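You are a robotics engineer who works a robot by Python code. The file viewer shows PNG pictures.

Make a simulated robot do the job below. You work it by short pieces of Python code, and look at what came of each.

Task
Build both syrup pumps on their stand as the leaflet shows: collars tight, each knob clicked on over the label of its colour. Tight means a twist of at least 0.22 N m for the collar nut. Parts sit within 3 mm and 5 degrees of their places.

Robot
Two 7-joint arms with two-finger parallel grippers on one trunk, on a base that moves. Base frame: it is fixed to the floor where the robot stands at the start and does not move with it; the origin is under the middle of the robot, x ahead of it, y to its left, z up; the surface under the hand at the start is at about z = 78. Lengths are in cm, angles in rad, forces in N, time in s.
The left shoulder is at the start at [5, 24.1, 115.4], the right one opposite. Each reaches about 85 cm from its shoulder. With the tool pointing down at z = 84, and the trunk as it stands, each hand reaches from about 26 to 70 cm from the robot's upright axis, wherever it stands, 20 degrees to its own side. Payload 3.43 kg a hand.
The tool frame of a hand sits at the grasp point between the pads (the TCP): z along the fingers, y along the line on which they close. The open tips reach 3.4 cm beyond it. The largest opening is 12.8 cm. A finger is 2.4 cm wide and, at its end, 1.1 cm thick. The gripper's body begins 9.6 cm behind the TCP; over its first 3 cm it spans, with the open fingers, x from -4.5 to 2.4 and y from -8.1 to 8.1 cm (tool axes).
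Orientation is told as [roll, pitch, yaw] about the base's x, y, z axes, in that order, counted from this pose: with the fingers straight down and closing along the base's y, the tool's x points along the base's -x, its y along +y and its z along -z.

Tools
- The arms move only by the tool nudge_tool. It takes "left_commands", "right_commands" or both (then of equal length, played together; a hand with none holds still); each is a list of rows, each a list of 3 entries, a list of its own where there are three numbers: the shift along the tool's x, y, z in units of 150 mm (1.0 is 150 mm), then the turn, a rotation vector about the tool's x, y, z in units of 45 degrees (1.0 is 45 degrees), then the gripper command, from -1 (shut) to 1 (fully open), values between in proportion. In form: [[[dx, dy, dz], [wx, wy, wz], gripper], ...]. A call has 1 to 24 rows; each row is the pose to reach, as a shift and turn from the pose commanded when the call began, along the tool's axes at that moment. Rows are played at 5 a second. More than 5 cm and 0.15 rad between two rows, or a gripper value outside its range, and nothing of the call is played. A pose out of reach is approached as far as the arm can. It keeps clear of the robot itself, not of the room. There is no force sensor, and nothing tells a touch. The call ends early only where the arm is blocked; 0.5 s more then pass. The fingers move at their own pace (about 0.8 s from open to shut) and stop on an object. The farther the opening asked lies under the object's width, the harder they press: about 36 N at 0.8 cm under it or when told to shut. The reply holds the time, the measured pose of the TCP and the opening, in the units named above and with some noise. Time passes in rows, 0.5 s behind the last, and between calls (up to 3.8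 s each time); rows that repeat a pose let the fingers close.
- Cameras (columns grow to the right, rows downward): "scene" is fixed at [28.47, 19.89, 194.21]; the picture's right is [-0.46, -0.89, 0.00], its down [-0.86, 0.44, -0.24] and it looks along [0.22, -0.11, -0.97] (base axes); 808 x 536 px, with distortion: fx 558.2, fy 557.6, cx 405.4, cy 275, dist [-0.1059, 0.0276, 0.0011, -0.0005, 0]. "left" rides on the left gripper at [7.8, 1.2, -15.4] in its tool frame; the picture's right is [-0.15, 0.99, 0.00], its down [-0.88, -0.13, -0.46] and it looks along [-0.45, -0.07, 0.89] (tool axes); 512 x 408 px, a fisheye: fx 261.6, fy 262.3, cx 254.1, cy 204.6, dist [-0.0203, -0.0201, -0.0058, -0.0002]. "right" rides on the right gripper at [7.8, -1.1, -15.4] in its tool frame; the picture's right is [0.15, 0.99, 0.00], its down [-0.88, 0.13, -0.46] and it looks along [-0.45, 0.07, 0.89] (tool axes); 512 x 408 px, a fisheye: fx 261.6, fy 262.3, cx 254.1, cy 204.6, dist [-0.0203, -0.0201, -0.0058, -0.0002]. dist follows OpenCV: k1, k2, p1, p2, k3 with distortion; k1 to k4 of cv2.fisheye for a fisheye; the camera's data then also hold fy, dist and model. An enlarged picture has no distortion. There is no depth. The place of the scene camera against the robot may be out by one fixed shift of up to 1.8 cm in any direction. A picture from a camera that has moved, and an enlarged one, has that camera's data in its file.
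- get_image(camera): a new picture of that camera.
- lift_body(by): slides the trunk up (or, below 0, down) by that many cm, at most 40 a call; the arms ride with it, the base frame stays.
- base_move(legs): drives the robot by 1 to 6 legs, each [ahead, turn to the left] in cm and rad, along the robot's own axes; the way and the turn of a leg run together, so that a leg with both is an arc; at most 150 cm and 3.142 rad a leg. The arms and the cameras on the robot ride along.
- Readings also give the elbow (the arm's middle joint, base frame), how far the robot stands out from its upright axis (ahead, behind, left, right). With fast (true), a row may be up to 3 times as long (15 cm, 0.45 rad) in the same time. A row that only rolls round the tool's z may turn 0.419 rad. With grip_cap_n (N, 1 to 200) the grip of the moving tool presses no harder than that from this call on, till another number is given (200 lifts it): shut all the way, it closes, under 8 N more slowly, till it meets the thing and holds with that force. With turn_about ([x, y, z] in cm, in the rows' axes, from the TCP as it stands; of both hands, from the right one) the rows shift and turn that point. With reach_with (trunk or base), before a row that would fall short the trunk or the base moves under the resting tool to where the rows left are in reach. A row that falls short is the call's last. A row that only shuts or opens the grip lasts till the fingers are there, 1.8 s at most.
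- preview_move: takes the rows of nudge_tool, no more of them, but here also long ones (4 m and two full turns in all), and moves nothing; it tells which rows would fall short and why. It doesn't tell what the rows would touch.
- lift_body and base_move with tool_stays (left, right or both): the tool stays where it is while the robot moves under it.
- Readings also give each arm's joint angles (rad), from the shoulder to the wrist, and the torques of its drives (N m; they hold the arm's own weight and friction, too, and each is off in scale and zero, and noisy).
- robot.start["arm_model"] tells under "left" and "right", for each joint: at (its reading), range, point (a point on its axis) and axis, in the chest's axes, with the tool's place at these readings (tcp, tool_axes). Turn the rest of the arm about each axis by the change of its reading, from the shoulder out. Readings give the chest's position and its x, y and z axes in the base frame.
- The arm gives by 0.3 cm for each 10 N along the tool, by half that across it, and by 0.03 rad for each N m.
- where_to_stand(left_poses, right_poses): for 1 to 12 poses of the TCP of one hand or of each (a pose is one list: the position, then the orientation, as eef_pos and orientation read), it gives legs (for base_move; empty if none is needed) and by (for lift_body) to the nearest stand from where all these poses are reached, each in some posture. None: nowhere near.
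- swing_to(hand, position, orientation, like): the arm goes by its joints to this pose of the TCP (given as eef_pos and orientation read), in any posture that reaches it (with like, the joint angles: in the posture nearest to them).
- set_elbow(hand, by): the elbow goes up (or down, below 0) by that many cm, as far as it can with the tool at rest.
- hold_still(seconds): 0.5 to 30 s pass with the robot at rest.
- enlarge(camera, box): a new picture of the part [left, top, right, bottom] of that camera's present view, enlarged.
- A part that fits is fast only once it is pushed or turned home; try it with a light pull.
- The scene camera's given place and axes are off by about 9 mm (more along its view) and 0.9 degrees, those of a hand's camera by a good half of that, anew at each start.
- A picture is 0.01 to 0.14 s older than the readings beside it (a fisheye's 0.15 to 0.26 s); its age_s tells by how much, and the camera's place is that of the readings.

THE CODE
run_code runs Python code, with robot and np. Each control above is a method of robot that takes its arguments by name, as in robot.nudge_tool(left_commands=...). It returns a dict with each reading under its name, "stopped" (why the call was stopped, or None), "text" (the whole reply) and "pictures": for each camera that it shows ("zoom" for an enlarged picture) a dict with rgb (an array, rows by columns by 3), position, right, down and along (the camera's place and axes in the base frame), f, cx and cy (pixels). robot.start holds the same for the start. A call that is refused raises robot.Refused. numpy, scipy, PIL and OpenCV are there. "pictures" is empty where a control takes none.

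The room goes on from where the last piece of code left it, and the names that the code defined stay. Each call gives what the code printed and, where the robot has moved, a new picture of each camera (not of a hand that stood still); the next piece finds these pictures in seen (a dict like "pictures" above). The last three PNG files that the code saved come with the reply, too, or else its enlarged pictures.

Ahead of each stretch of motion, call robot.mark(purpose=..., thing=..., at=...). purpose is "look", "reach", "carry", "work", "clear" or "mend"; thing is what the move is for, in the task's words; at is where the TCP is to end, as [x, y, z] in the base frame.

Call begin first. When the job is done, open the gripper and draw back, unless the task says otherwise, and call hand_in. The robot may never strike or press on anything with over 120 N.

Request:
begin()

```text
The code runs in /workdir/runs/start0.
time: 0.0
left_eef_pos: [34.66, 27.24, 110.05]
left_orientation: [-0.001, -0.001, -0.001]
left_grip_width: 12.82
left_joint angles: [-0.262, 2.274, 0.627, 2.058, -0.85, 1.475, -2.372]
left_joint torques: [6.37, 5.28, 4.18, -3.49, 0.05, -0.03, 0.06]
left_elbow: [12.01, 46.82, 135.28]
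right_eef_pos: [49.08, -12.84, 100.99]
right_orientation: [0.0, -0.002, 0.0]
right_grip_width: 12.8
right_joint angles: [1.422, 0.431, -1.061, 1.546, 1.41, -2.011, 1.044]
right_joint torques: [13.15, -0.17, 7.07, 2.22, -0.1, 0.01, 0.04]
right_elbow: [33.8, -35.26, 112.13]
trunk travel left (down, up): [-32.5, 7.6]
robot x, y, heading: [0.02, -0.25, -0.002]
stands out: [53.8, 28.0, 54.4, 42.7]
chest position: [0.09, 0.04, 115.28]
chest axes: [[1.0, 0.0, 0.0], [0.0, 1.0, 0.0], [0.0, 0.0, 1.0]]
at 0 s; pictures: scene, right, left
```

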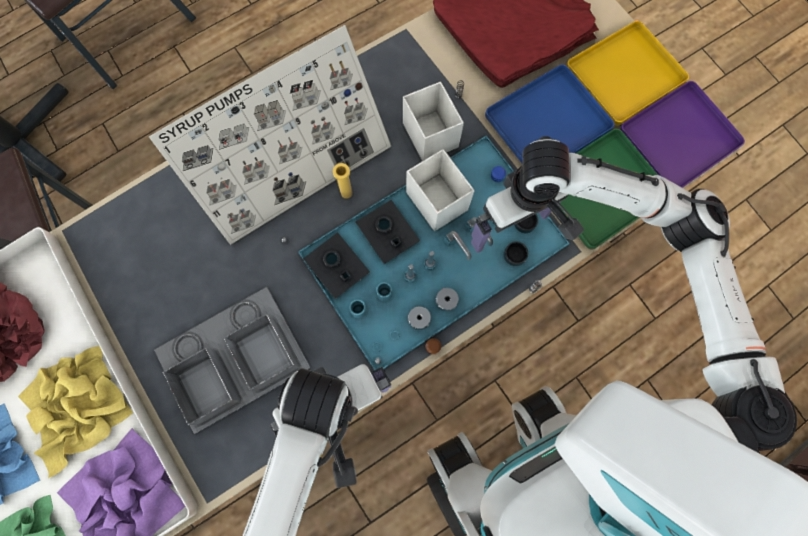

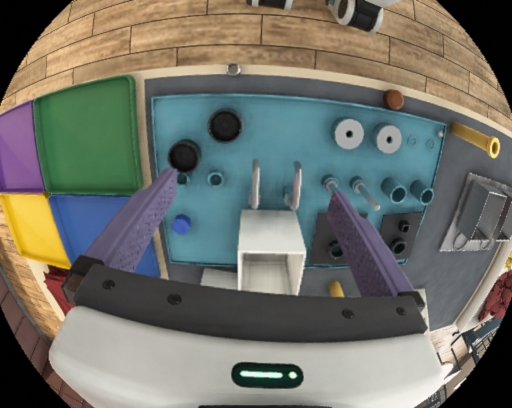

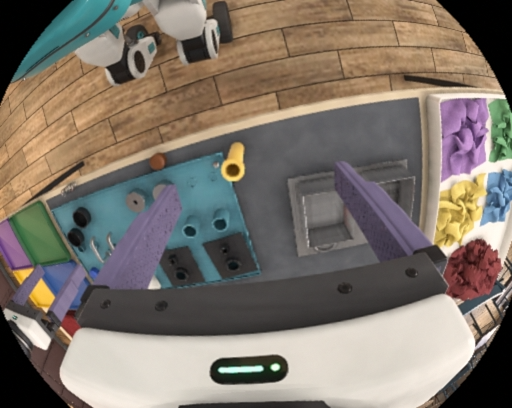

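```python
import os
from PIL import Image
def zoom(cam, box, name=None):
    r = robot.enlarge(camera=cam, box=box)
    p = r['pictures']['zoom']
    if name: Image.fromarray(p['rgb']).save(name)
    return p
p=zoom('scene',[145,20,395,250],'a.png')
print(p['rgb'].shape, {k:v for k,v in p.items() if k!='rgb'})
p=zoom('scene',[290,130,590,380],'b.png')
p=zoom('scene',[145,275,325,445],'c.png')
print(robot.start.keys())
print(robot.start['arm_model'])
```

```text
(539, 808, 3) {'position': array([ 28.47,  19.89, 194.21]), 'right': array([-0.4553, -0.8903,  0.    ]), 'down': array([-0.8633,  0.4415, -0.2447]), 'along': array([ 0.2179, -0.1114, -0.9696]), 'f': 1240.9, 'cx': 718.1, 'cy': 594.2, 'age_s': 0.029}
dict_keys(['stopped', 'text', 'time', 'left_eef_pos', 'left_orientation', 'left_grip_width', 'left_joint angles', 'left_joint torques', 'left_elbow', 'right_eef_pos', 'right_orientation', 'right_grip_width', 'right_joint angles', 'right_joint torques', 'right_elbow', 'trunk travel left (down, up)', 'robot x, y, heading', 'stands out', 'chest position', 'chest axes', 'pictures', 'arm_model'])
{'left': {'at': [-0.26215, 2.27416, 0.62692, 2.05722, -0.85067, 1.47498, -2.3726], 'range': [[-1.15192, 2.96706], [-0.40143, 2.56563], [-2.56563, 2.56563], [0.03491, 2.51327], [-2.86234, 2.86234], [-2.00713, 2.00713], [-3.00197, 3.00197]], 'point': [[5.0, 17.67, 0.0], [5.0, 24.11, 0.0], [6.56, 31.21, 5.81], [11.99, 47.0, 19.81], [20.0, 41.35, 20.2], [34.6, 27.23, 18.25], [34.59, 27.23, 12.75]], 'axis': [[0.0, -1.0, 0.0], [0.9658, 0.0, -0.2592], [-0.1676, -0.7627, -0.6246], [0.4065, 0.5237, -0.7486], [-0.7155, 0.692, 0.0956], [0.6951, 0.7189, -0.0006], [0.0003, 0.0005, 1.0]], 'slides': [False, False, False, False, False, False, False], 'tcp': [34.59, 27.22, -5.35], 'tool_axes': [[-1.0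, -0.0004, 0.0003], [-0.0004, 1.0, -0.0005], [-0.0003, -0.0005, -1.0]]}, 'right': {'at': [1.42332, 0.43179, -1.06151, 1.54566, 1.41075, -2.0101, 1.04388], 'range': [[-1.15192, 2.96706], [-0.40143, 2.56563], [-2.56563, 2.56563], [0.03491, 2.51327], [-2.86234, 2.86234], [-2.00713, 2.00713], [-3.00197, 3.00197]], 'point': [[5.0, -17.68, 0.0], [5.0, -24.12, 0.0], [13.35, -28.01, -1.24], [33.71, -35.5, -3.28], [39.86, -28.87, 0.51], [49.16, -12.91, 9.18], [49.15, -12.92, 3.68]], 'axis': [[0.0, -1.0, 0.0], [-0.147, 0.0, -0.9891], [0.8983, -0.4186, -0.1335], [-0.0735, -0.4428, 0.8936], [0.4555, 0.7822, 0.425], [0.8641, -0.5033, 0.0], [-0.0001, -0.0002, -1.0]], 'slides': [False, False, False, False, False, False, False], 'tcp': [49.15, -12.92, -14.42], 'tool_axes': [[-1.0, 0.0005, 0.0001], [0.0005, 1.0, -0.0002], [-0.0001, -0.0002, -1.0]]}}
at 0 s; pictures: a.png, b.png, c.png
```

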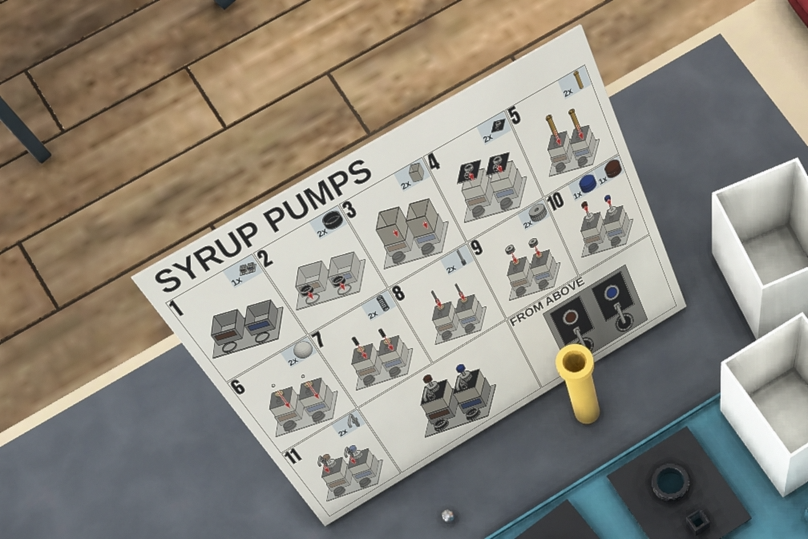

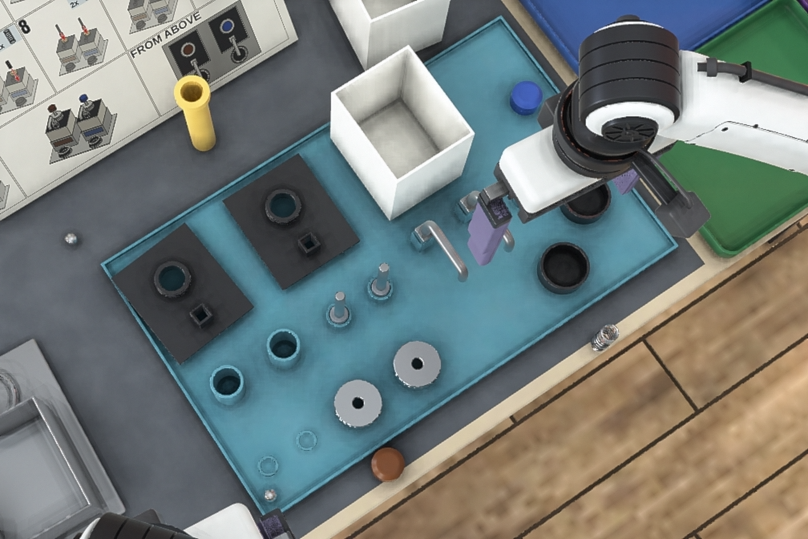

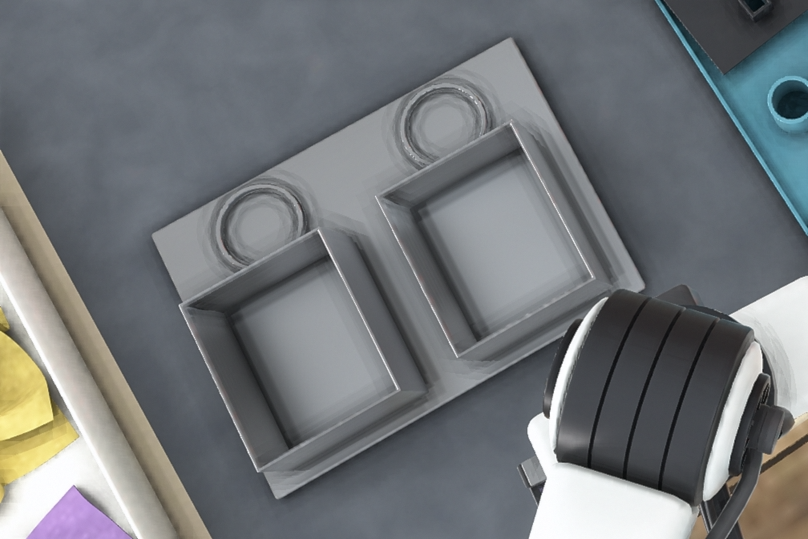

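```python
p=zoom('scene',[150,100,270,190],'a.png')
p=zoom('scene',[235,55,365,140],'b.png')
p=zoom('scene',[190,140,310,240],'c.png')
```

```text
at 0 s; pictures: a.png, b.png, c.png
```

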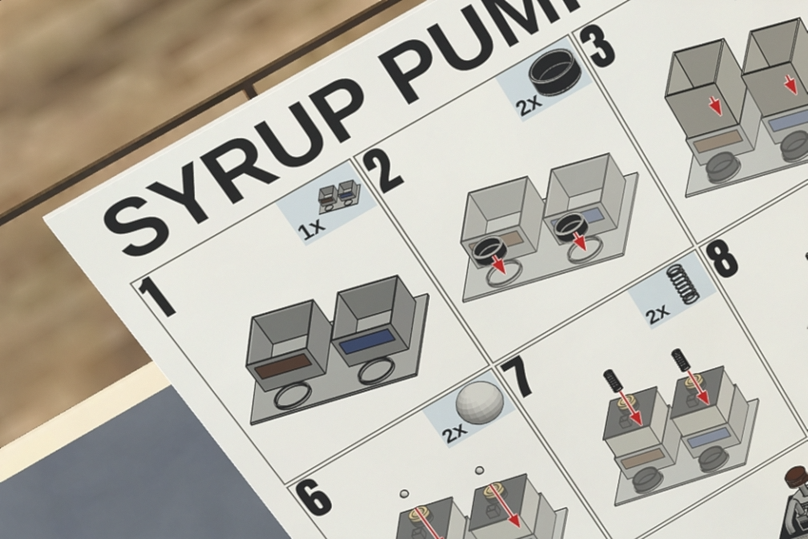

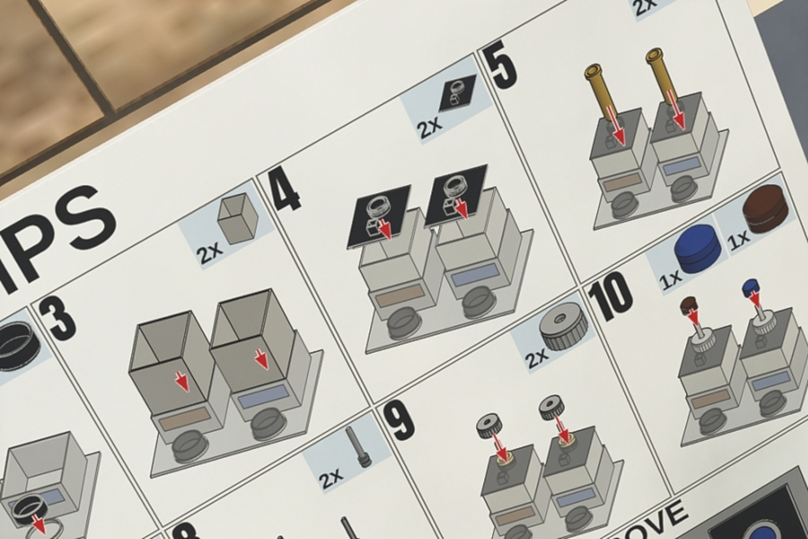

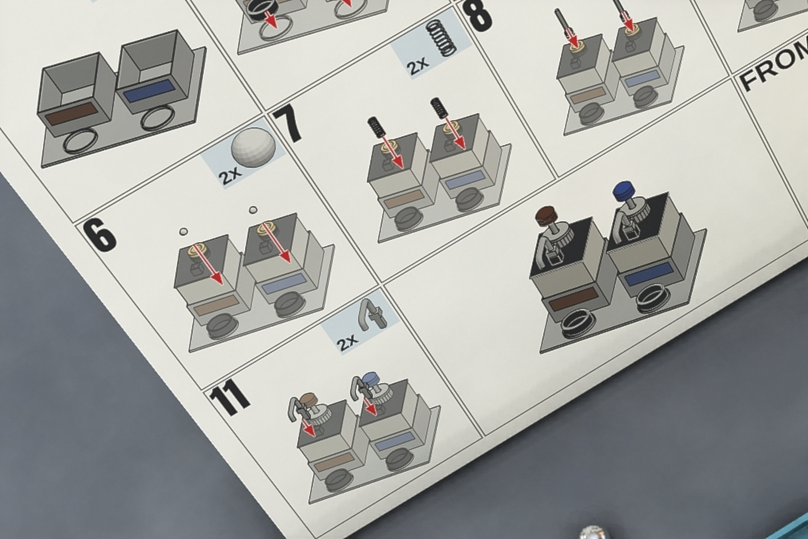

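```python
p=zoom('scene',[265,90,385,175],'a.png')
p=zoom('scene',[250,150,340,220],'b.png')
p=zoom('scene',[305,115,395,180],'c.png')
```

```text
at 0 s; pictures: a.png, b.png, c.png
```

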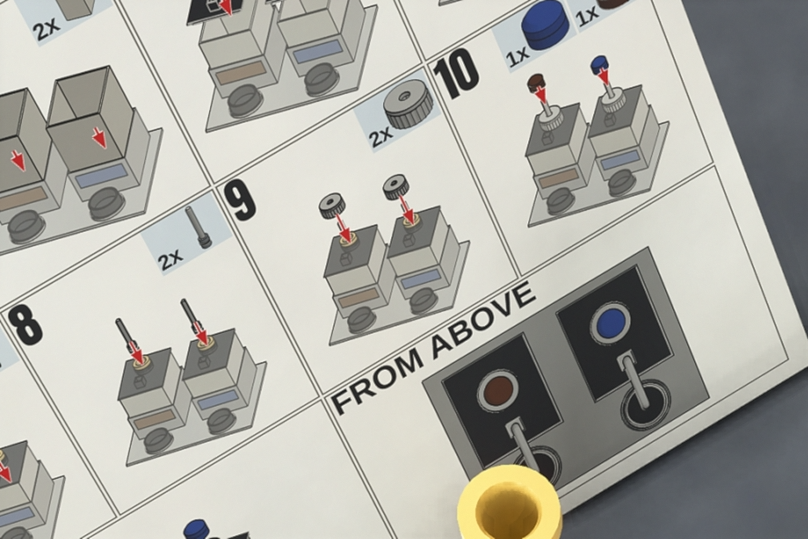

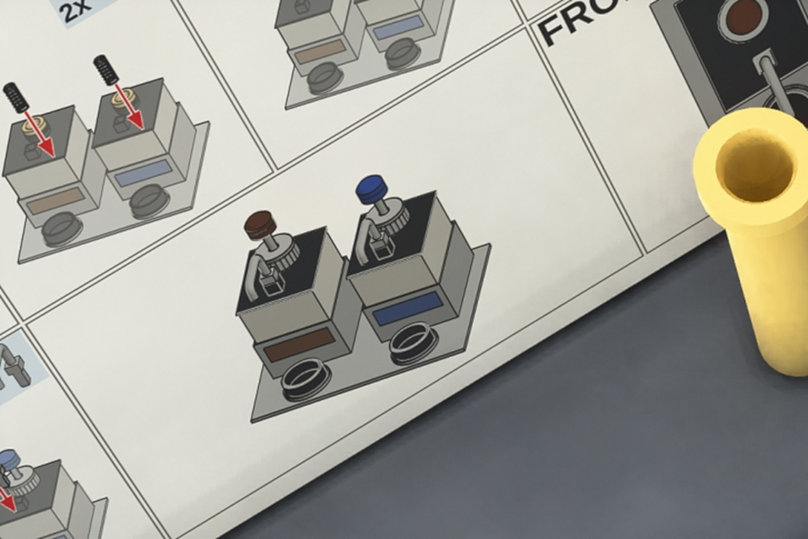

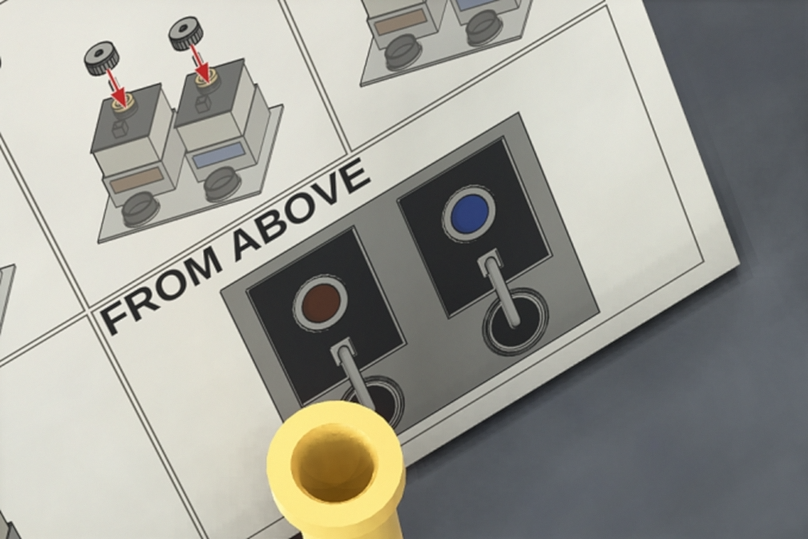

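```python
p=zoom('scene',[295,190,425,300],'a.png')
p=zoom('scene',[390,70,510,230],'b.png')
p=zoom('scene',[390,200,550,310],'c.png')
```

```text
at 0 s; pictures: a.png, b.png, c.png
```

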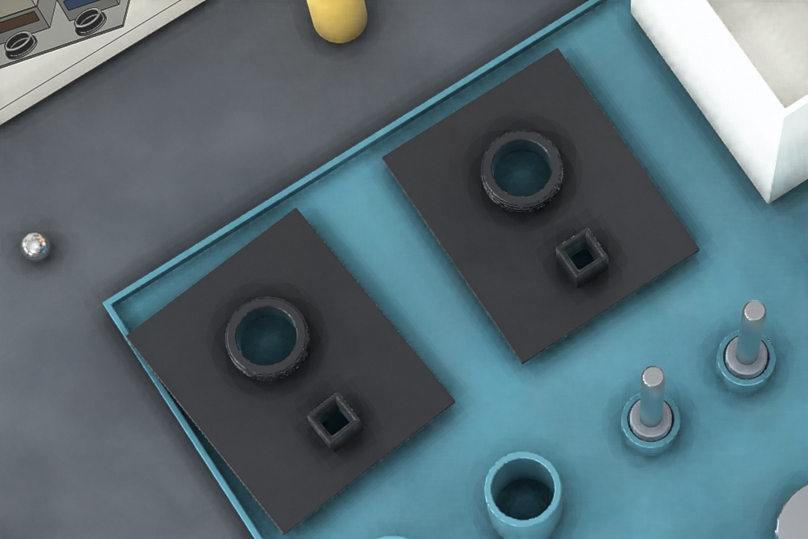

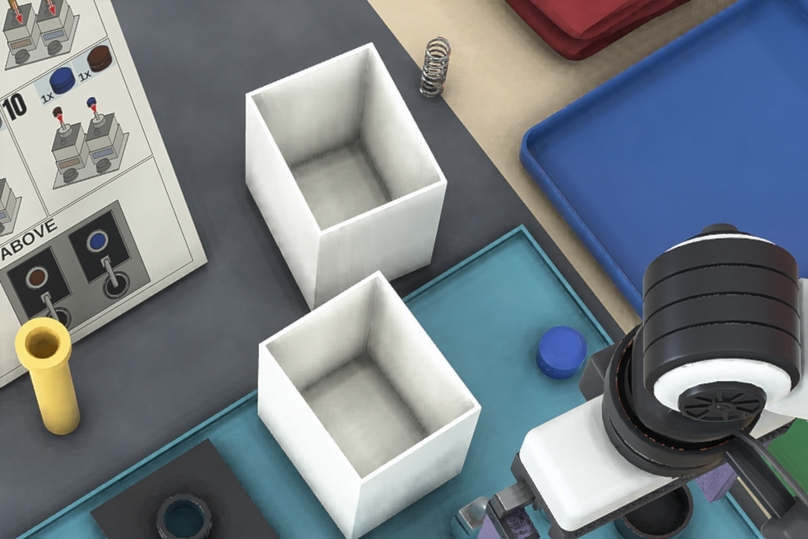

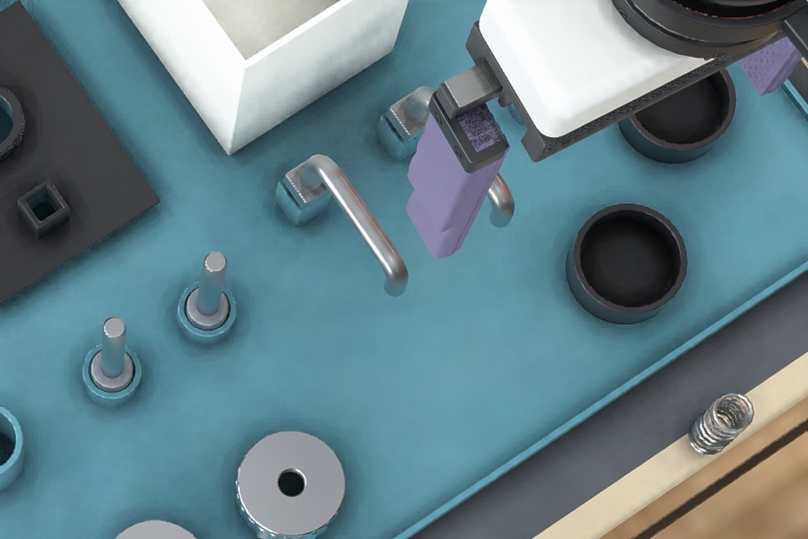

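```python
p=zoom('right',[140,50,320,270],'a.png')
p=zoom('right',[300,70,512,280],'b.png')
p=zoom('left',[130,120,430,300],'c.png')
print({k:v for k,v in p.items() if k!='rgb'})
for c in ['left','right','scene']:
    print({k:v for k,v in robot.start['pictures'][c].items() if k!='rgb'})
```

```text
{'position': array([ 26.94,  28.39, 125.34]), 'right': array([ 1.452e-01,  9.894e-01, -9.000e-04]), 'down': array([ 0.8811, -0.1289,  0.4551]), 'along': array([ 0.4501, -0.0669, -0.8904]), 'f': 360.7, 'cx': 197.3, 'cy': 244.9, 'age_s': 0.211}
{'position': array([ 26.94,  28.39, 125.34]), 'right': array([ 1.452e-01,  9.894e-01, -9.000e-04]), 'down': array([ 0.8811, -0.1289,  0.4551]), 'along': array([ 0.4501, -0.0669, -0.8904]), 'f': 261.6, 'cx': 254.1, 'cy': 204.6, 'fy': 262.3, 'dist': array([-0.0203, -0.0201, -0.0058, -0.0002]), 'model': 'fisheye', 'age_s': 0.211}
{'position': array([ 41.52, -14.1 , 116.42]), 'right': array([-1.449e-01,  9.894e-01,  5.000e-04]), 'down': array([0.8803, 0.1287, 0.4565]), 'along': array([ 0.4516,  0.0666, -0.8897]), 'f': 261.6, 'cx': 254.1, 'cy': 204.6, 'fy': 262.3, 'dist': array([-0.0203, -0.0201, -0.0058, -0.0002]), 'model': 'fisheye', 'age_s': 0.172}
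{'position': array([ 28.47,  19.89, 194.21]), 'right': array([-0.4553, -0.8903,  0.    ]), 'down': array([-0.8633,  0.4415, -0.2447]), 'along': array([ 0.2179, -0.1114, -0.9696]), 'f': 558.2, 'cx': 405.4, 'cy': 275.0, 'fy': 557.6, 'dist': array([-0.1059,  0.0276,  0.0011, -0.0005,  0.    ]), 'model': 'radial', 'age_s': 0.029}
at 0 s; pictures: a.png, b.png, c.png
```

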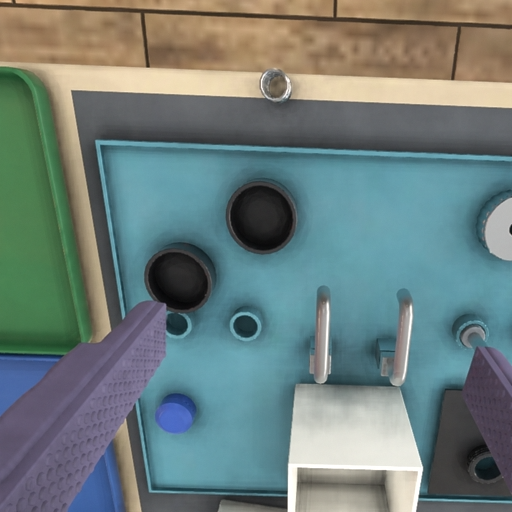

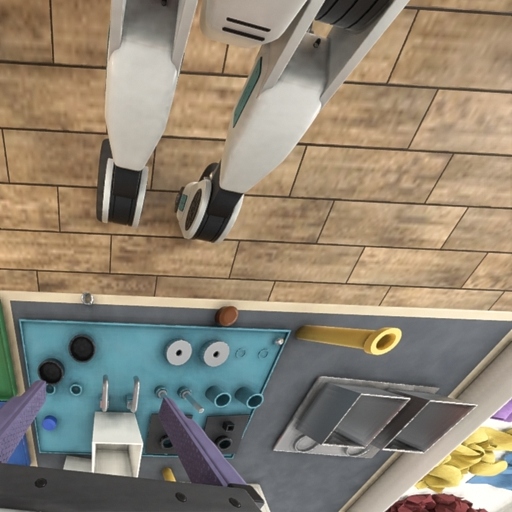

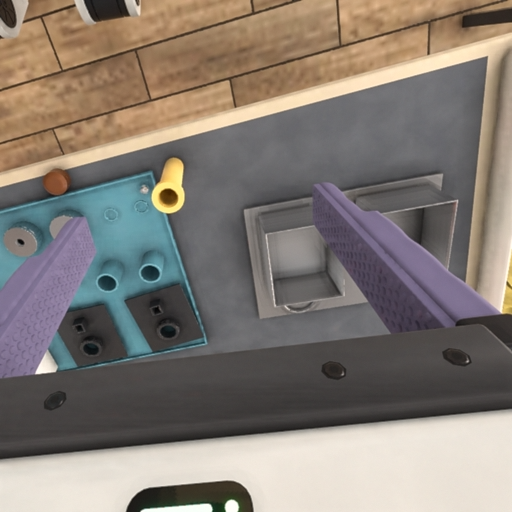

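```python
import cv2, pickle, time
from scipy.spatial.transform import Rotation as Rot
from scipy.optimize import least_squares
from PIL import ImageDraw
np.set_printoptions(precision=3, suppress=True, linewidth=160)
R0=np.diag([-1.,1,-1])
def o2R(o): return Rot.from_euler('xyz',o).as_matrix()@R0
def R2o(R): return Rot.from_matrix(R@R0.T).as_euler('xyz')
def camR(p): 
    M=np.stack([p['right'],p['down'],p['along']],1)
    u,s,vt=np.linalg.svd(M); return u@vt
def pix2cam(p,uv):
    uv=np.atleast_2d(np.array(uv,float))
    K=np.array([[p['f'],0,p['cx']],[0,p.get('fy',p['f']),p['cy']],[0,0,1]])
    m=p.get('model')
    if m=='fisheye': n=cv2.fisheye.undistortPoints(uv[:,None,:],K,np.array(p['dist'],float))[:,0]
    elif m=='radial': n=cv2.undistortPoints(uv[:,None,:],K,np.array(p['dist'],float))[:,0]
    else: n=(uv-[p['cx'],p['cy']])/p['f']
    d=np.c_[n,np.ones(len(n))]
    return d/np.linalg.norm(d,axis=1,keepdims=True)
def cam2pix(p,X):
    X=np.atleast_2d(X); m=p.get('model')
    x=X[:,0]/X[:,2]; y=X[:,1]/X[:,2]
    if m=='fisheye':
        r=np.hypot(X[:,0],X[:,1]); th=np.arctan2(r,X[:,2]); k=p['dist']
        td=th*(1+k[0]*th**2+k[1]*th**4+k[2]*th**6+k[3]*th**8)
        x=td*X[:,0]/np.maximum(r,1e-9); y=td*X[:,1]/np.maximum(r,1e-9)
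    elif m=='radial':
        k1,k2,p1,p2,k3=p['dist']; r2=x*x+y*y; c=1+k1*r2+k2*r2**2+k3*r2**3
        x,y=x*c+2*p1*x*y+p2*(r2+2*x*x), y*c+p1*(r2+2*y*y)+2*p2*x*y
    return np.c_[p['f']*x+p['cx'],p.get('fy',p['f'])*y+p['cy']]
def pose_of(p):
    return p.get('P',np.array(p['position'],float)), p.get('R',camR(p))
def proj(p,X):
    P,R=pose_of(p); return cam2pix(p,(np.atleast_2d(X)-P)@R)
def rays(p,uv):
    P,R=pose_of(p); return P,pix2cam(p,uv)@R.T
def onz(p,uv,z):
    P,d=rays(p,uv); return P+d*((z-P[2])/d[:,2])[:,None]
def tri(obs):
    A=np.zeros((3,3));b=np.zeros(3);L=[]
    for p,uv in obs:
        P,d=rays(p,uv); d=d[0]; M=np.eye(3)-np.outer(d,d); A+=M;b+=M@P;L.append((P,M))
    X=np.linalg.solve(A,b); return X,[round(float(np.linalg.norm(M@(X-P))),3) for P,M in L]
def ortho(p,z,xr,yr,s=10,grid=5):
    xs=np.arange(xr[1],xr[0],-1/s); ys=np.arange(yr[1],yr[0],-1/s)
    Y,X=np.meshgrid(ys,xs)
    uv=proj(p,np.c_[X.ravel(),Y.ravel(),np.full(X.size,z)]).astype(np.float32).reshape(*X.shape,2)
    im=cv2.remap(p['rgb'],uv[...,0],uv[...,1],cv2.INTER_CUBIC).copy()
    if grid:
        ov=im.copy()
        for x in np.arange(np.ceil(xr[0]/grid)*grid,xr[1],grid):
            r=int(round((xr[1]-x)*s)); cv2.line(ov,(0,r),(im.shape[1],r),(255,255,0),1); cv2.putText(im,'%g'%x,(2,r-2),0,0.4,(255,0,0),1);cv2.putText(ov,'%g'%x,(2,r-2),0,0.4,(255,0,0),1)
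        for y in np.arange(np.ceil(yr[0]/grid)*grid,yr[1],grid):
            c=int(round((yr[1]-y)*s)); cv2.line(ov,(c,0),(c,im.shape[0]),(255,255,0),1); cv2.putText(im,'%g'%y,(c+2,12),0,0.4,(255,0,0),1);cv2.putText(ov,'%g'%y,(c+2,12),0,0.4,(255,0,0),1)
        im=cv2.addWeighted(im,0.75,ov,0.25,0)
    return im
def save(im,n): Image.fromarray(im).save(n)
S0=robot.start['pictures']['scene']; L0=robot.start['pictures']['left']; Rr0=robot.start['pictures']['right']
pz=zoom('scene',[140,60,620,440])
save(ortho(pz,78,(25,85),(-40,60),12),'a.png')
save(ortho(Rr0,78,(25,85),(-40,60),12),'b.png')
save(ortho(L0,78,(25,85),(-40,60),12),'c.png')
```

```text
at 0 s; pictures: a.png, b.png, c.png
```

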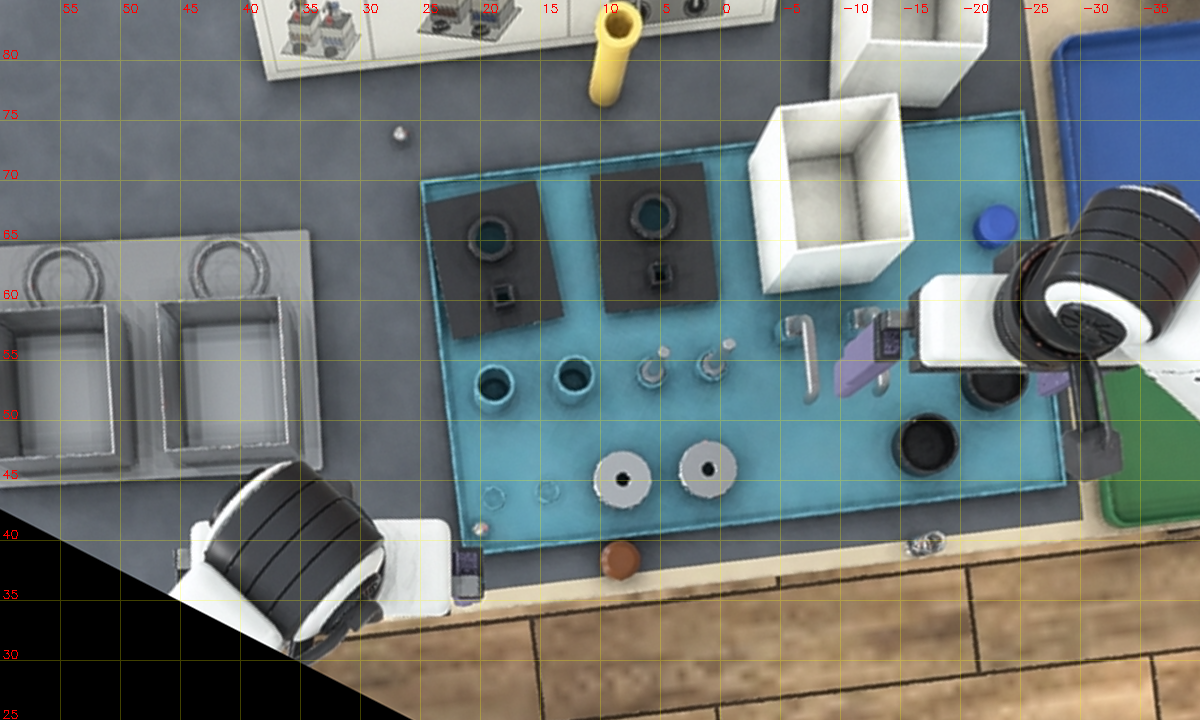

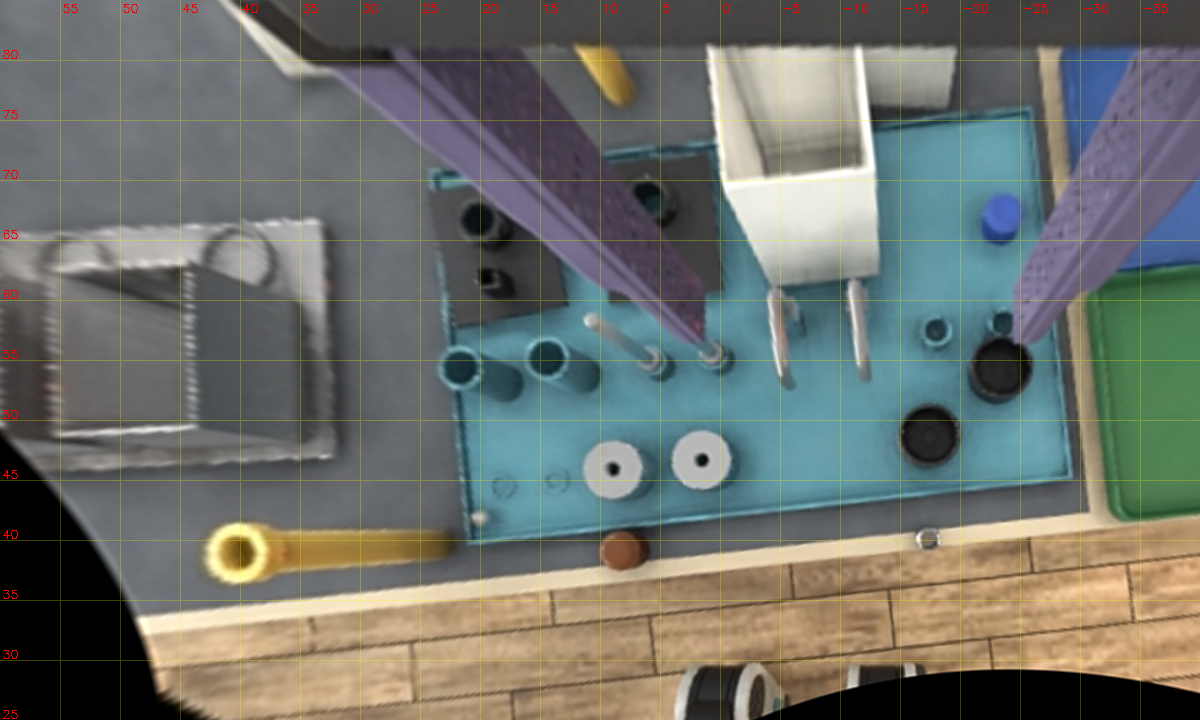

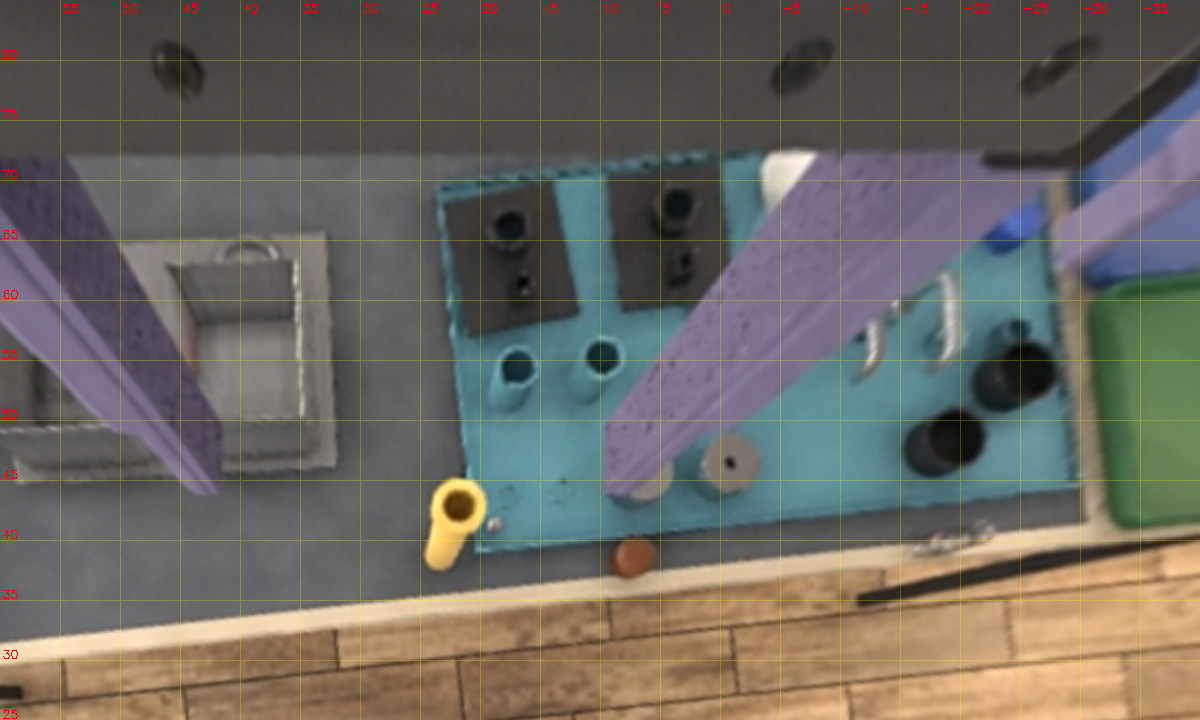

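```python
p=zoom('scene',[400,330,808,536],'a.png')
p=zoom('left',[0,0,330,220],'b.png')
p=zoom('right',[130,0,430,130],'c.png')
for n,uv,z in [('spring2',(459,96),78),('jar2 corner',(424,160),78),('wheel',(452,440),12),('wheel2',(530,395),12)]:
    print(n,onz(S0,uv,z))
```

```text
spring2 [[ 87.796 -24.719  78.   ]]
jar2 corner [[76.733 -9.551 78.   ]]
wheel [[14.789 10.339 12.   ]]
wheel2 [[ 15.584 -18.638  12.   ]]
at 0 s; pictures: a.png, b.png, c.png
```

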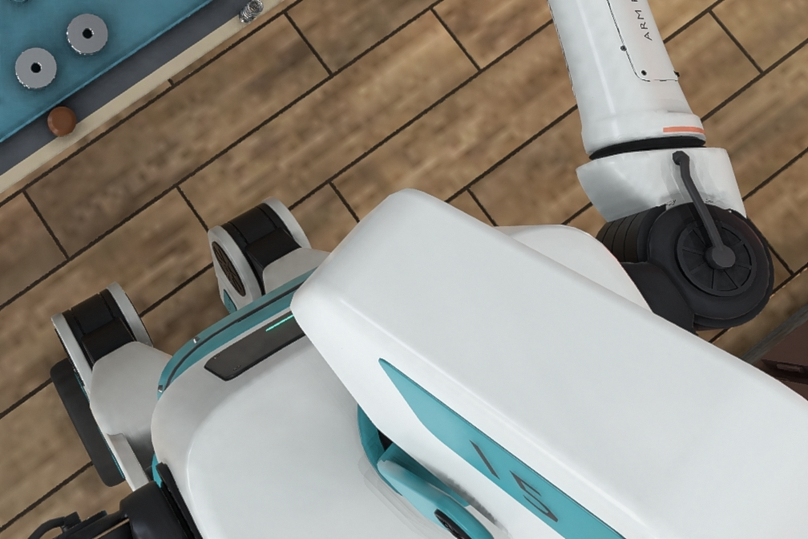

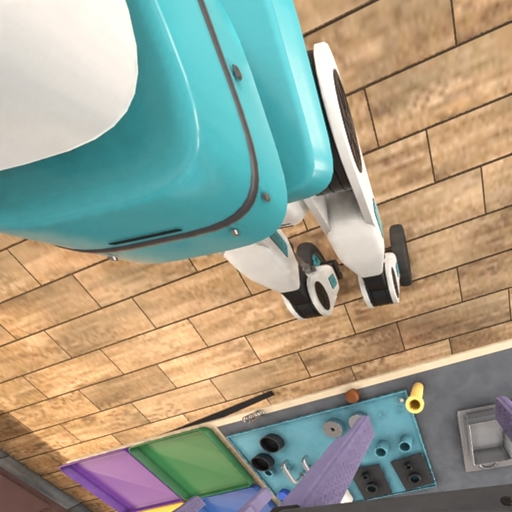

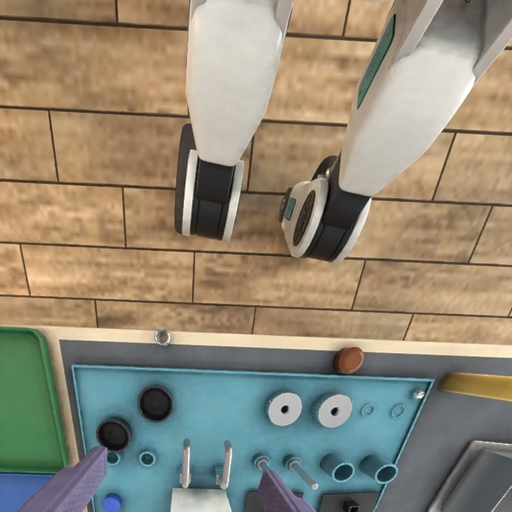

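```python
pa=zoom('scene',[400,330,808,536]); pb=zoom('left',[0,0,330,220]); pc=zoom('right',[130,0,430,130])
print(tri([(pa,(82,300)),(pb,(380,305)),(pc,(320,262))]))
print(tri([(pa,(243,212)),(pb,(312,318)),(pc,(205,238))]))
# trunk-front screws
print(tri([(pa,(163,388)),(pb,(266,197))]), tri([(pa,(197,340)),(pb,(234,232))]))
for z in [75,80,90,100,110,120]:
    print(z,onz(pb,[(170,262),(290,200),(330,185)],z).round(1).tolist())
for z in [75,80,90,100,110,120]:
    print(z,onz(pa,[(225,312),(165,375)],z).round(1).tolist())
pd=zoom('left',[0,0,200,160],'a.png')
pe=zoom('right',[200,0,512,100],'b.png')
```

```text
(array([18.122, 13.102, 43.763]), [1.037, 1.396, 1.251])
(array([ 18.006, -12.882,  42.551]), [0.527, 0.774, 0.766])
(array([11.566, 12.844, 94.652]), [0.411, 0.411]) (array([13.902,  8.173, 95.306]), [0.415, 0.415])
75 [[8.0, -20.8, 75.0], [3.3, 6.6, 75.0], [2.5, 14.3, 75.0]]
80 [[9.9, -15.9, 80.0], [5.6, 8.7, 80.0], [5.0, 15.7, 80.0]]
90 [[13.6, -6.2, 90.0], [10.3, 13.1, 90.0], [9.8, 18.5, 90.0]]
100 [[17.4, 3.6, 100.0], [15.0, 17.4, 100.0], [14.7, 21.3, 100.0]]
110 [[21.2, 13.4, 110.0], [19.7, 21.7, 110.0], [19.5, 24.1, 110.0]]
120 [[24.9, 23.2, 120.0], [24.4, 26.1, 120.0], [24.4, 26.9, 120.0]]
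75 [[11.6, 1.8, 75.0], [8.9, 10.9, 75.0]]
80 [[12.3, 2.5, 80.0], [9.7, 11.3, 80.0]]
90 [[13.7, 4.0, 90.0], [11.4, 12.0, 90.0]]
100 [[15.1, 5.6, 100.0], [13.0, 12.8, 100.0]]
110 [[16.6, 7.1, 110.0], [14.6, 13.5, 110.0]]
120 [[18.0, 8.6, 120.0], [16.3, 14.3, 120.0]]
at 0 s; pictures: a.png, b.png
```

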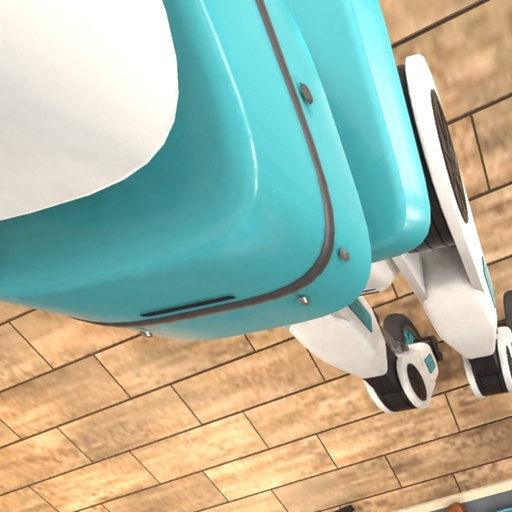

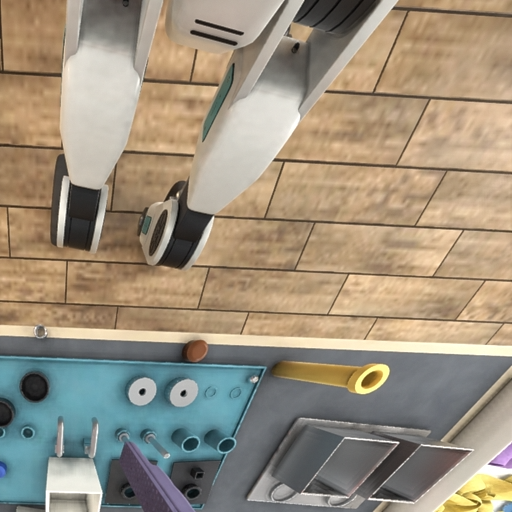

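```python
AM=robot.start['arm_model']
def fk(h,q):
    m=AM[h]; T=np.eye(4); pts=[]
    for i in range(7):
        a=np.array(m['axis'][i]);a=a/np.linalg.norm(a); p=np.array(m['point'][i])
        pts.append(T[:3,:3]@p+T[:3,3])
        R=Rot.from_rotvec(a*(q[i]-m['at'][i])).as_matrix(); M=np.eye(4);M[:3,:3]=R;M[:3,3]=p-R@p
        T=T@M
    return T[:3,:3]@np.array(m['tcp'])+T[:3,3], T[:3,:3]@np.array(m['tool_axes']).T, np.array(pts)
def Rz(a): return Rot.from_euler('z',a).as_matrix()
targets={'cup1':(48,-17,82),'cup2':(53,-23,82),'ringR':(62,40,83),'ringL':(61.5,54,83),'jar1':(66.5,-8,90),'jar2':(81,-14,90),'bayL':(52,53.5,105),'bayR':(52.5,40,105),
'barA':(38.5,23,92),'barB':(77.5,9,92),'ballA':(41,19.5,82),'ballB':(74,26,82),'sprA':(40,-17,84),'sprB':(87.8,-24.7,84),'knobBr':(38.5,8,82),'knobBl':(66,-23,82),'coll':(45,8,82),'spoutL':(57,53.5,98)}
for st in [(14,24,0.4),(12,24,0.45),(13,27,0.4),(12,28,0.5),(11,26,0.6),(13,30,0.3)]:
    sh=np.array([st[0],st[1],115.3])+Rz(st[2])@np.array([5,-24.1,0])
    print(st,sh.round(1),{k:(round(float(np.linalg.norm(np.array(v)+[0,0,23.6]-sh))),round(float(np.hypot(v[0]-st[0],v[1]-st[1])))) for k,v in targets.items()})
r=robot.where_to_stand(right_poses=[[61.5,54,83,0,0,1.0],[52,53.5,105,0,0,0],[81,-14,90,0,0,0],[40,-17,84,0,0,0],[87.8,-24.7,84,0,-0.3,-0.4]])
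print(r['text'])
```

```text
(14, 24, 0.4) [ 28.    3.7 115.3] {'cup1': (30, 53), 'cup2': (38, 61), 'ringR': (50, 51), 'ringL': (61, 56), 'jar1': (40, 61), 'jar2': (56, 77), 'bayL': (57, 48), 'bayR': (46, 42), 'barA': (22, 25), 'barB': (50, 65), 'ballA': (23, 27), 'ballB': (52, 60), 'sprA': (25, 49), 'sprB': (67, 88), 'knobBr': (15, 29), 'knobBl': (47, 70), 'coll': (20, 35), 'spoutL': (58, 52)}
(12, 24, 0.45) [ 27.    4.5 115.3] {'cup1': (32, 55), 'cup2': (39, 62), 'ringR': (51, 52), 'ringL': (61, 58), 'jar1': (41, 63), 'jar2': (57, 79), 'bayL': (57, 50), 'bayR': (46, 44), 'barA': (22, 27), 'barB': (51, 67), 'ballA': (23, 29), 'ballB': (53, 62), 'sprA': (26, 50), 'sprB': (68, 90), 'knobBr': (15, 31), 'knobBl': (49, 72), 'coll': (21, 37), 'spoutL': (58, 54)}
(13, 27, 0.4) [ 27.    6.7 115.3] {'cup1': (33, 56), 'cup2': (41, 64), 'ringR': (49, 51), 'ringL': (59, 56), 'jar1': (42, 64), 'jar2': (58, 79), 'bayL': (55, 47), 'bayR': (44, 42), 'barA': (20, 26), 'barB': (51, 67), 'ballA': (21, 29), 'ballB': (52, 61), 'sprA': (28, 52), 'sprB': (69, 91), 'knobBr': (15, 32), 'knobBl': (50, 73), 'coll': (20, 37), 'spoutL': (56, 51)}
(12, 28, 0.5) [ 27.9   9.2 115.3] {'cup1': (34, 58), 'cup2': (42, 65), 'ringR': (47, 51), 'ringL': (57, 56), 'jar1': (42, 65), 'jar2': (58, 81), 'bayL': (52, 47), 'bayR': (42, 42), 'barA': (17, 27), 'barB': (50, 68), 'ballA': (19, 30), 'ballB': (50, 62), 'sprA': (30, 53), 'sprB': (69, 92), 'knobBr': (14, 33), 'knobBl': (51, 74), 'coll': (20, 39), 'spoutL': (53, 52)}
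(11, 26, 0.6) [ 28.7   8.9 115.3] {'cup1': (34, 57), 'cup2': (41, 65), 'ringR': (46, 53), 'ringL': (56, 58), 'jar1': (41, 65), 'jar2': (57, 81), 'bayL': (52, 49), 'bayR': (41, 44), 'barA': (17, 28), 'barB': (49, 69), 'ballA': (19, 31), 'ballB': (49, 63), 'sprA': (29, 52), 'sprB': (68, 92), 'knobBr': (14, 33), 'knobBl': (50, 74), 'coll': (19, 38), 'spoutL': (53, 54)}
(13, 30, 0.3) [ 24.9   8.5 115.3] {'cup1': (36, 59), 'cup2': (43, 66), 'ringR': (49, 50), 'ringL': (59, 54), 'jar1': (45, 66), 'jar2': (60, 81), 'bayL': (54, 46), 'bayR': (44, 41), 'barA': (20, 26), 'barB': (53, 68), 'ballA': (22, 30), 'ballB': (53, 61), 'sprA': (31, 54), 'sprB': (72, 93), 'knobBr': (17, 34), 'knobBl': (53, 75), 'coll': (22, 39), 'spoutL': (56, 50)}
legs: [[0.0, 0.464], [16.77, 0.0], [0.0, 1.107]]
by: 0.0
at 0 s; pictures: scene
```

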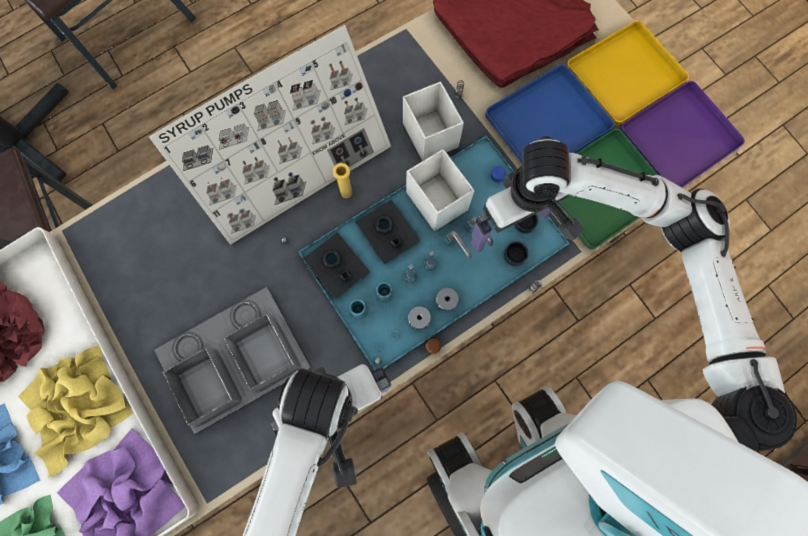

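```python
t=time.time()
rs=[robot.get_image(camera='right') for i in range(12)]
print(time.time()-t, rs[-1]['time'])
for k in ['right_eef_pos','right_orientation','right_joint angles','right_joint torques','robot x, y, heading','right_grip_width','chest position']:
    a=np.array([r[k] for r in rs]); print(k,a.mean(0),a.std(0))
a=np.array([r['pictures']['right']['position'] for r in rs]); print(a.mean(0),a.std(0))
a=np.array([r['pictures']['right']['along'] for r in rs]); print(a.mean(0),a.std(0)*1000)
print(rs[0]['right_eef_pos'],rs[0]['pictures']['right']['position'],rs[1]['right_eef_pos'],rs[1]['pictures']['right']['position'])
p=zoom('right',[160,95,250,185],'a.png')
p=zoom('left',[280,150,380,270],'b.png')
p=zoom('scene',[215,285,315,400],'c.png')
```

```text
Traceback (most recent call last):
  File "code10", line 4, in <module>
    print(time.time()-t, rs[-1]['time'])
                         ~~~~~~^^^^^^^^
KeyError: 'time'
at 0 s; pictures: none, as the robot has not moved
```

```python
print(rs[0].keys(), rs[0]['text'])
a=np.array([r['pictures']['right']['position'] for r in rs]); print(a.mean(0),a.std(0))
a=np.array([r['pictures']['right']['along'] for r in rs]); print(a.mean(0),a.std(0)*1000)
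r=robot.preview_move(right_commands=[[[0,0,0.5],[0,0,0],1]]); print(r.keys(), r['text'])
print([m for m in dir(robot) if not m.startswith('_')])
p=zoom('right',[160,95,250,185],'a.png')
p=zoom('left',[280,150,380,270],'b.png')
p=zoom('scene',[215,285,315,400],'c.png')
```

```text
dict_keys(['stopped', 'text', 'taken', 'pictures']) taken
[ 41.52 -14.1  116.42] [0. 0. 0.]
[ 0.452  0.067 -0.89 ] [0. 0. 0.]
dict_keys(['stopped', 'text', 'every row is in reach', 'pictures']) every row is in reach
['Refused', 'start']
at 0 s; pictures: scene, a.png, b.png, c.png
```

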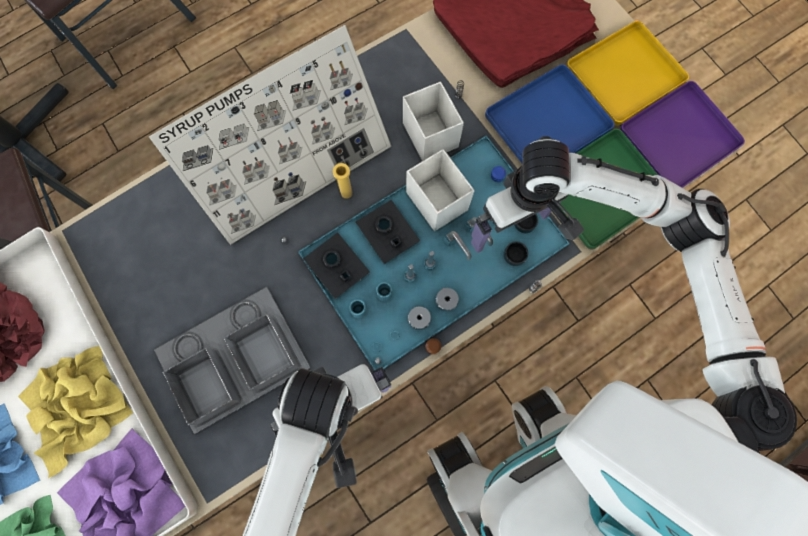

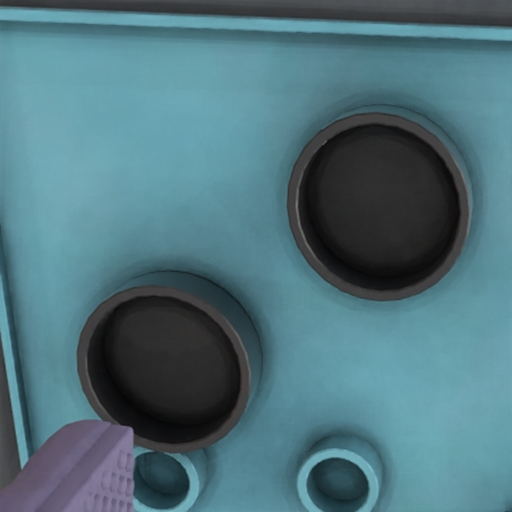

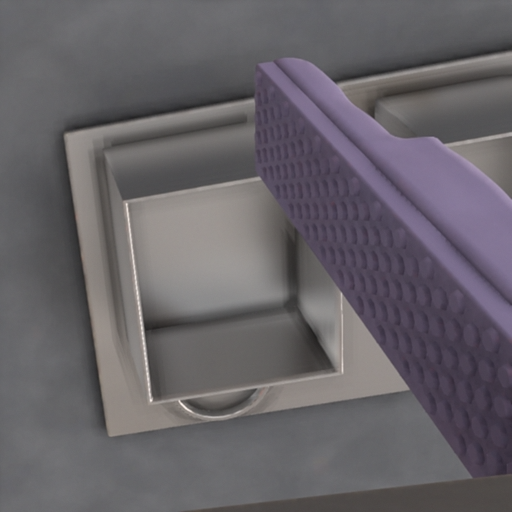

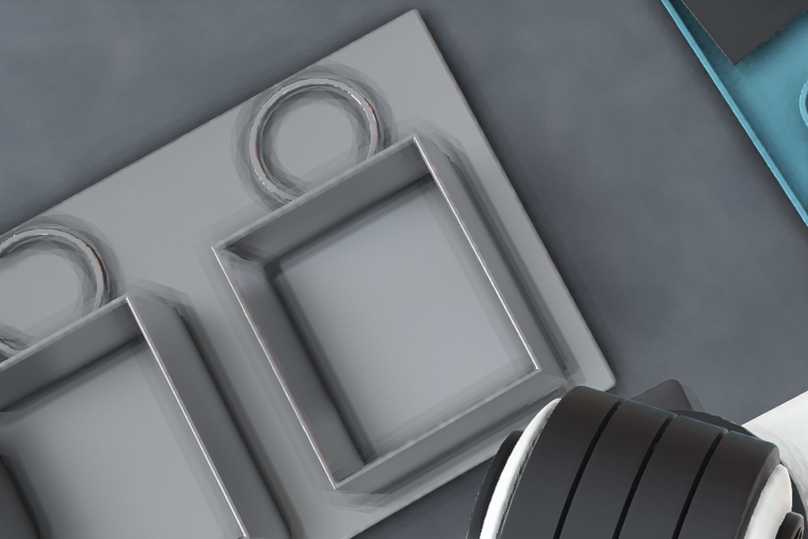

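```python
from scipy.ndimage import map_coordinates, gaussian_filter
SH=[]   # stored shots
def tiles(cam,boxes): return [zoom(cam,b) for b in boxes]
def grid_boxes(x0,y0,x1,y1,s,ov=0.12):
    nx=max(1,int(np.ceil((x1-x0-s)/(s*(1-ov))))+1); ny=max(1,int(np.ceil((y1-y0-s)/(s*(1-ov))))+1)
    return [[int(x),int(y),int(x+s),int(y+s)] for y in np.linspace(y0,y1-s,ny) for x in np.linspace(x0,x1-s,nx)]
t=time.time()
T0={}
T0['right']=tiles('right',grid_boxes(110,0,512,300,100))
T0['left']=tiles('left',grid_boxes(30,60,470,300,100))
T0['scene']=[zoom('scene',[x,y,x+135,y+90]) for y in range(20,400,75) for x in range(130,520,115)]
print(time.time()-t,[len(v) for v in T0.values()],[v[5]['f'] for v in T0.values()])
def best(ts,X):
    b=None
    for p in ts:
        uv=proj(p,X); h,w=p['rgb'].shape[:2]
        m=min(uv[:,0].min(),uv[:,1].min(),w-uv[:,0].max(),h-uv[:,1].max())
        if b is None or m>b[0]: b=(m,p)
    return b[1]
def virt(ts,X,half,n=500,up=None):
    # virtual pinhole view aimed at X, stitched from tiles
    P,R=pose_of(ts[0]); z=np.array(X,float)-P; d=np.linalg.norm(z); z/=d
    dn=R[:,1] if up is None else -np.array(up,float)
    x=np.cross(dn,z); x/=np.linalg.norm(x); y=np.cross(z,x); Rv=np.c_[x,y,z]; f=n/2*d/half
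    u,v=np.meshgrid(np.arange(n),np.arange(n)); D=np.c_[(u.ravel()-n/2)/f,(v.ravel()-n/2)/f,np.ones(n*n)]@Rv.T@R
    out=np.zeros((n,n,3),np.uint8); sc=np.full((n,n),-1e9)
    for p in ts:
        uv=cam2pix(p,D).astype(np.float32).reshape(n,n,2); h,w=p['rgb'].shape[:2]
        m=np.minimum(np.minimum(uv[...,0],w-1-uv[...,0]),np.minimum(uv[...,1],h-1-uv[...,1]))
        m=np.where((m>=0)&(D[:,2].reshape(n,n)>0),np.minimum(m,20)/20*p['f']+m*1e-3,-1e9)
        k=m>sc
        if k.any():
            im=cv2.remap(p['rgb'],uv[...,0],uv[...,1],cv2.INTER_CUBIC); out[k]=im[k]; sc[k]=m[k]
    return dict(rgb=out,P=P,R=Rv,position=P,right=x,down=y,along=z,f=f,cx=n/2,cy=n/2,Rrel=R.T@Rv)
def row(ims): 
    h=max(i.shape[0] for i in ims)
    return np.concatenate([np.pad(i,((0,h-i.shape[0]),(0,4),(0,0))) for i in ims],1)
def V3(X,half,n=450): return [virt(T0[c],X,half,n) for c in ['scene','right','left']]
save(row([v['rgb'] for v in V3((54.5,3,81),6)]),'a.png')
save(row([v['rgb'] for v in V3((45.5,4.5,79),7)]),'b.png')
save(row([v['rgb'] for v in V3((56,-8,81),7)]),'c.png')
```

```text
57.67792534828186 [20, 15, 24] [944.8, 660.8, 3210.4]
at 0 s; pictures: a.png, b.png, c.png
```

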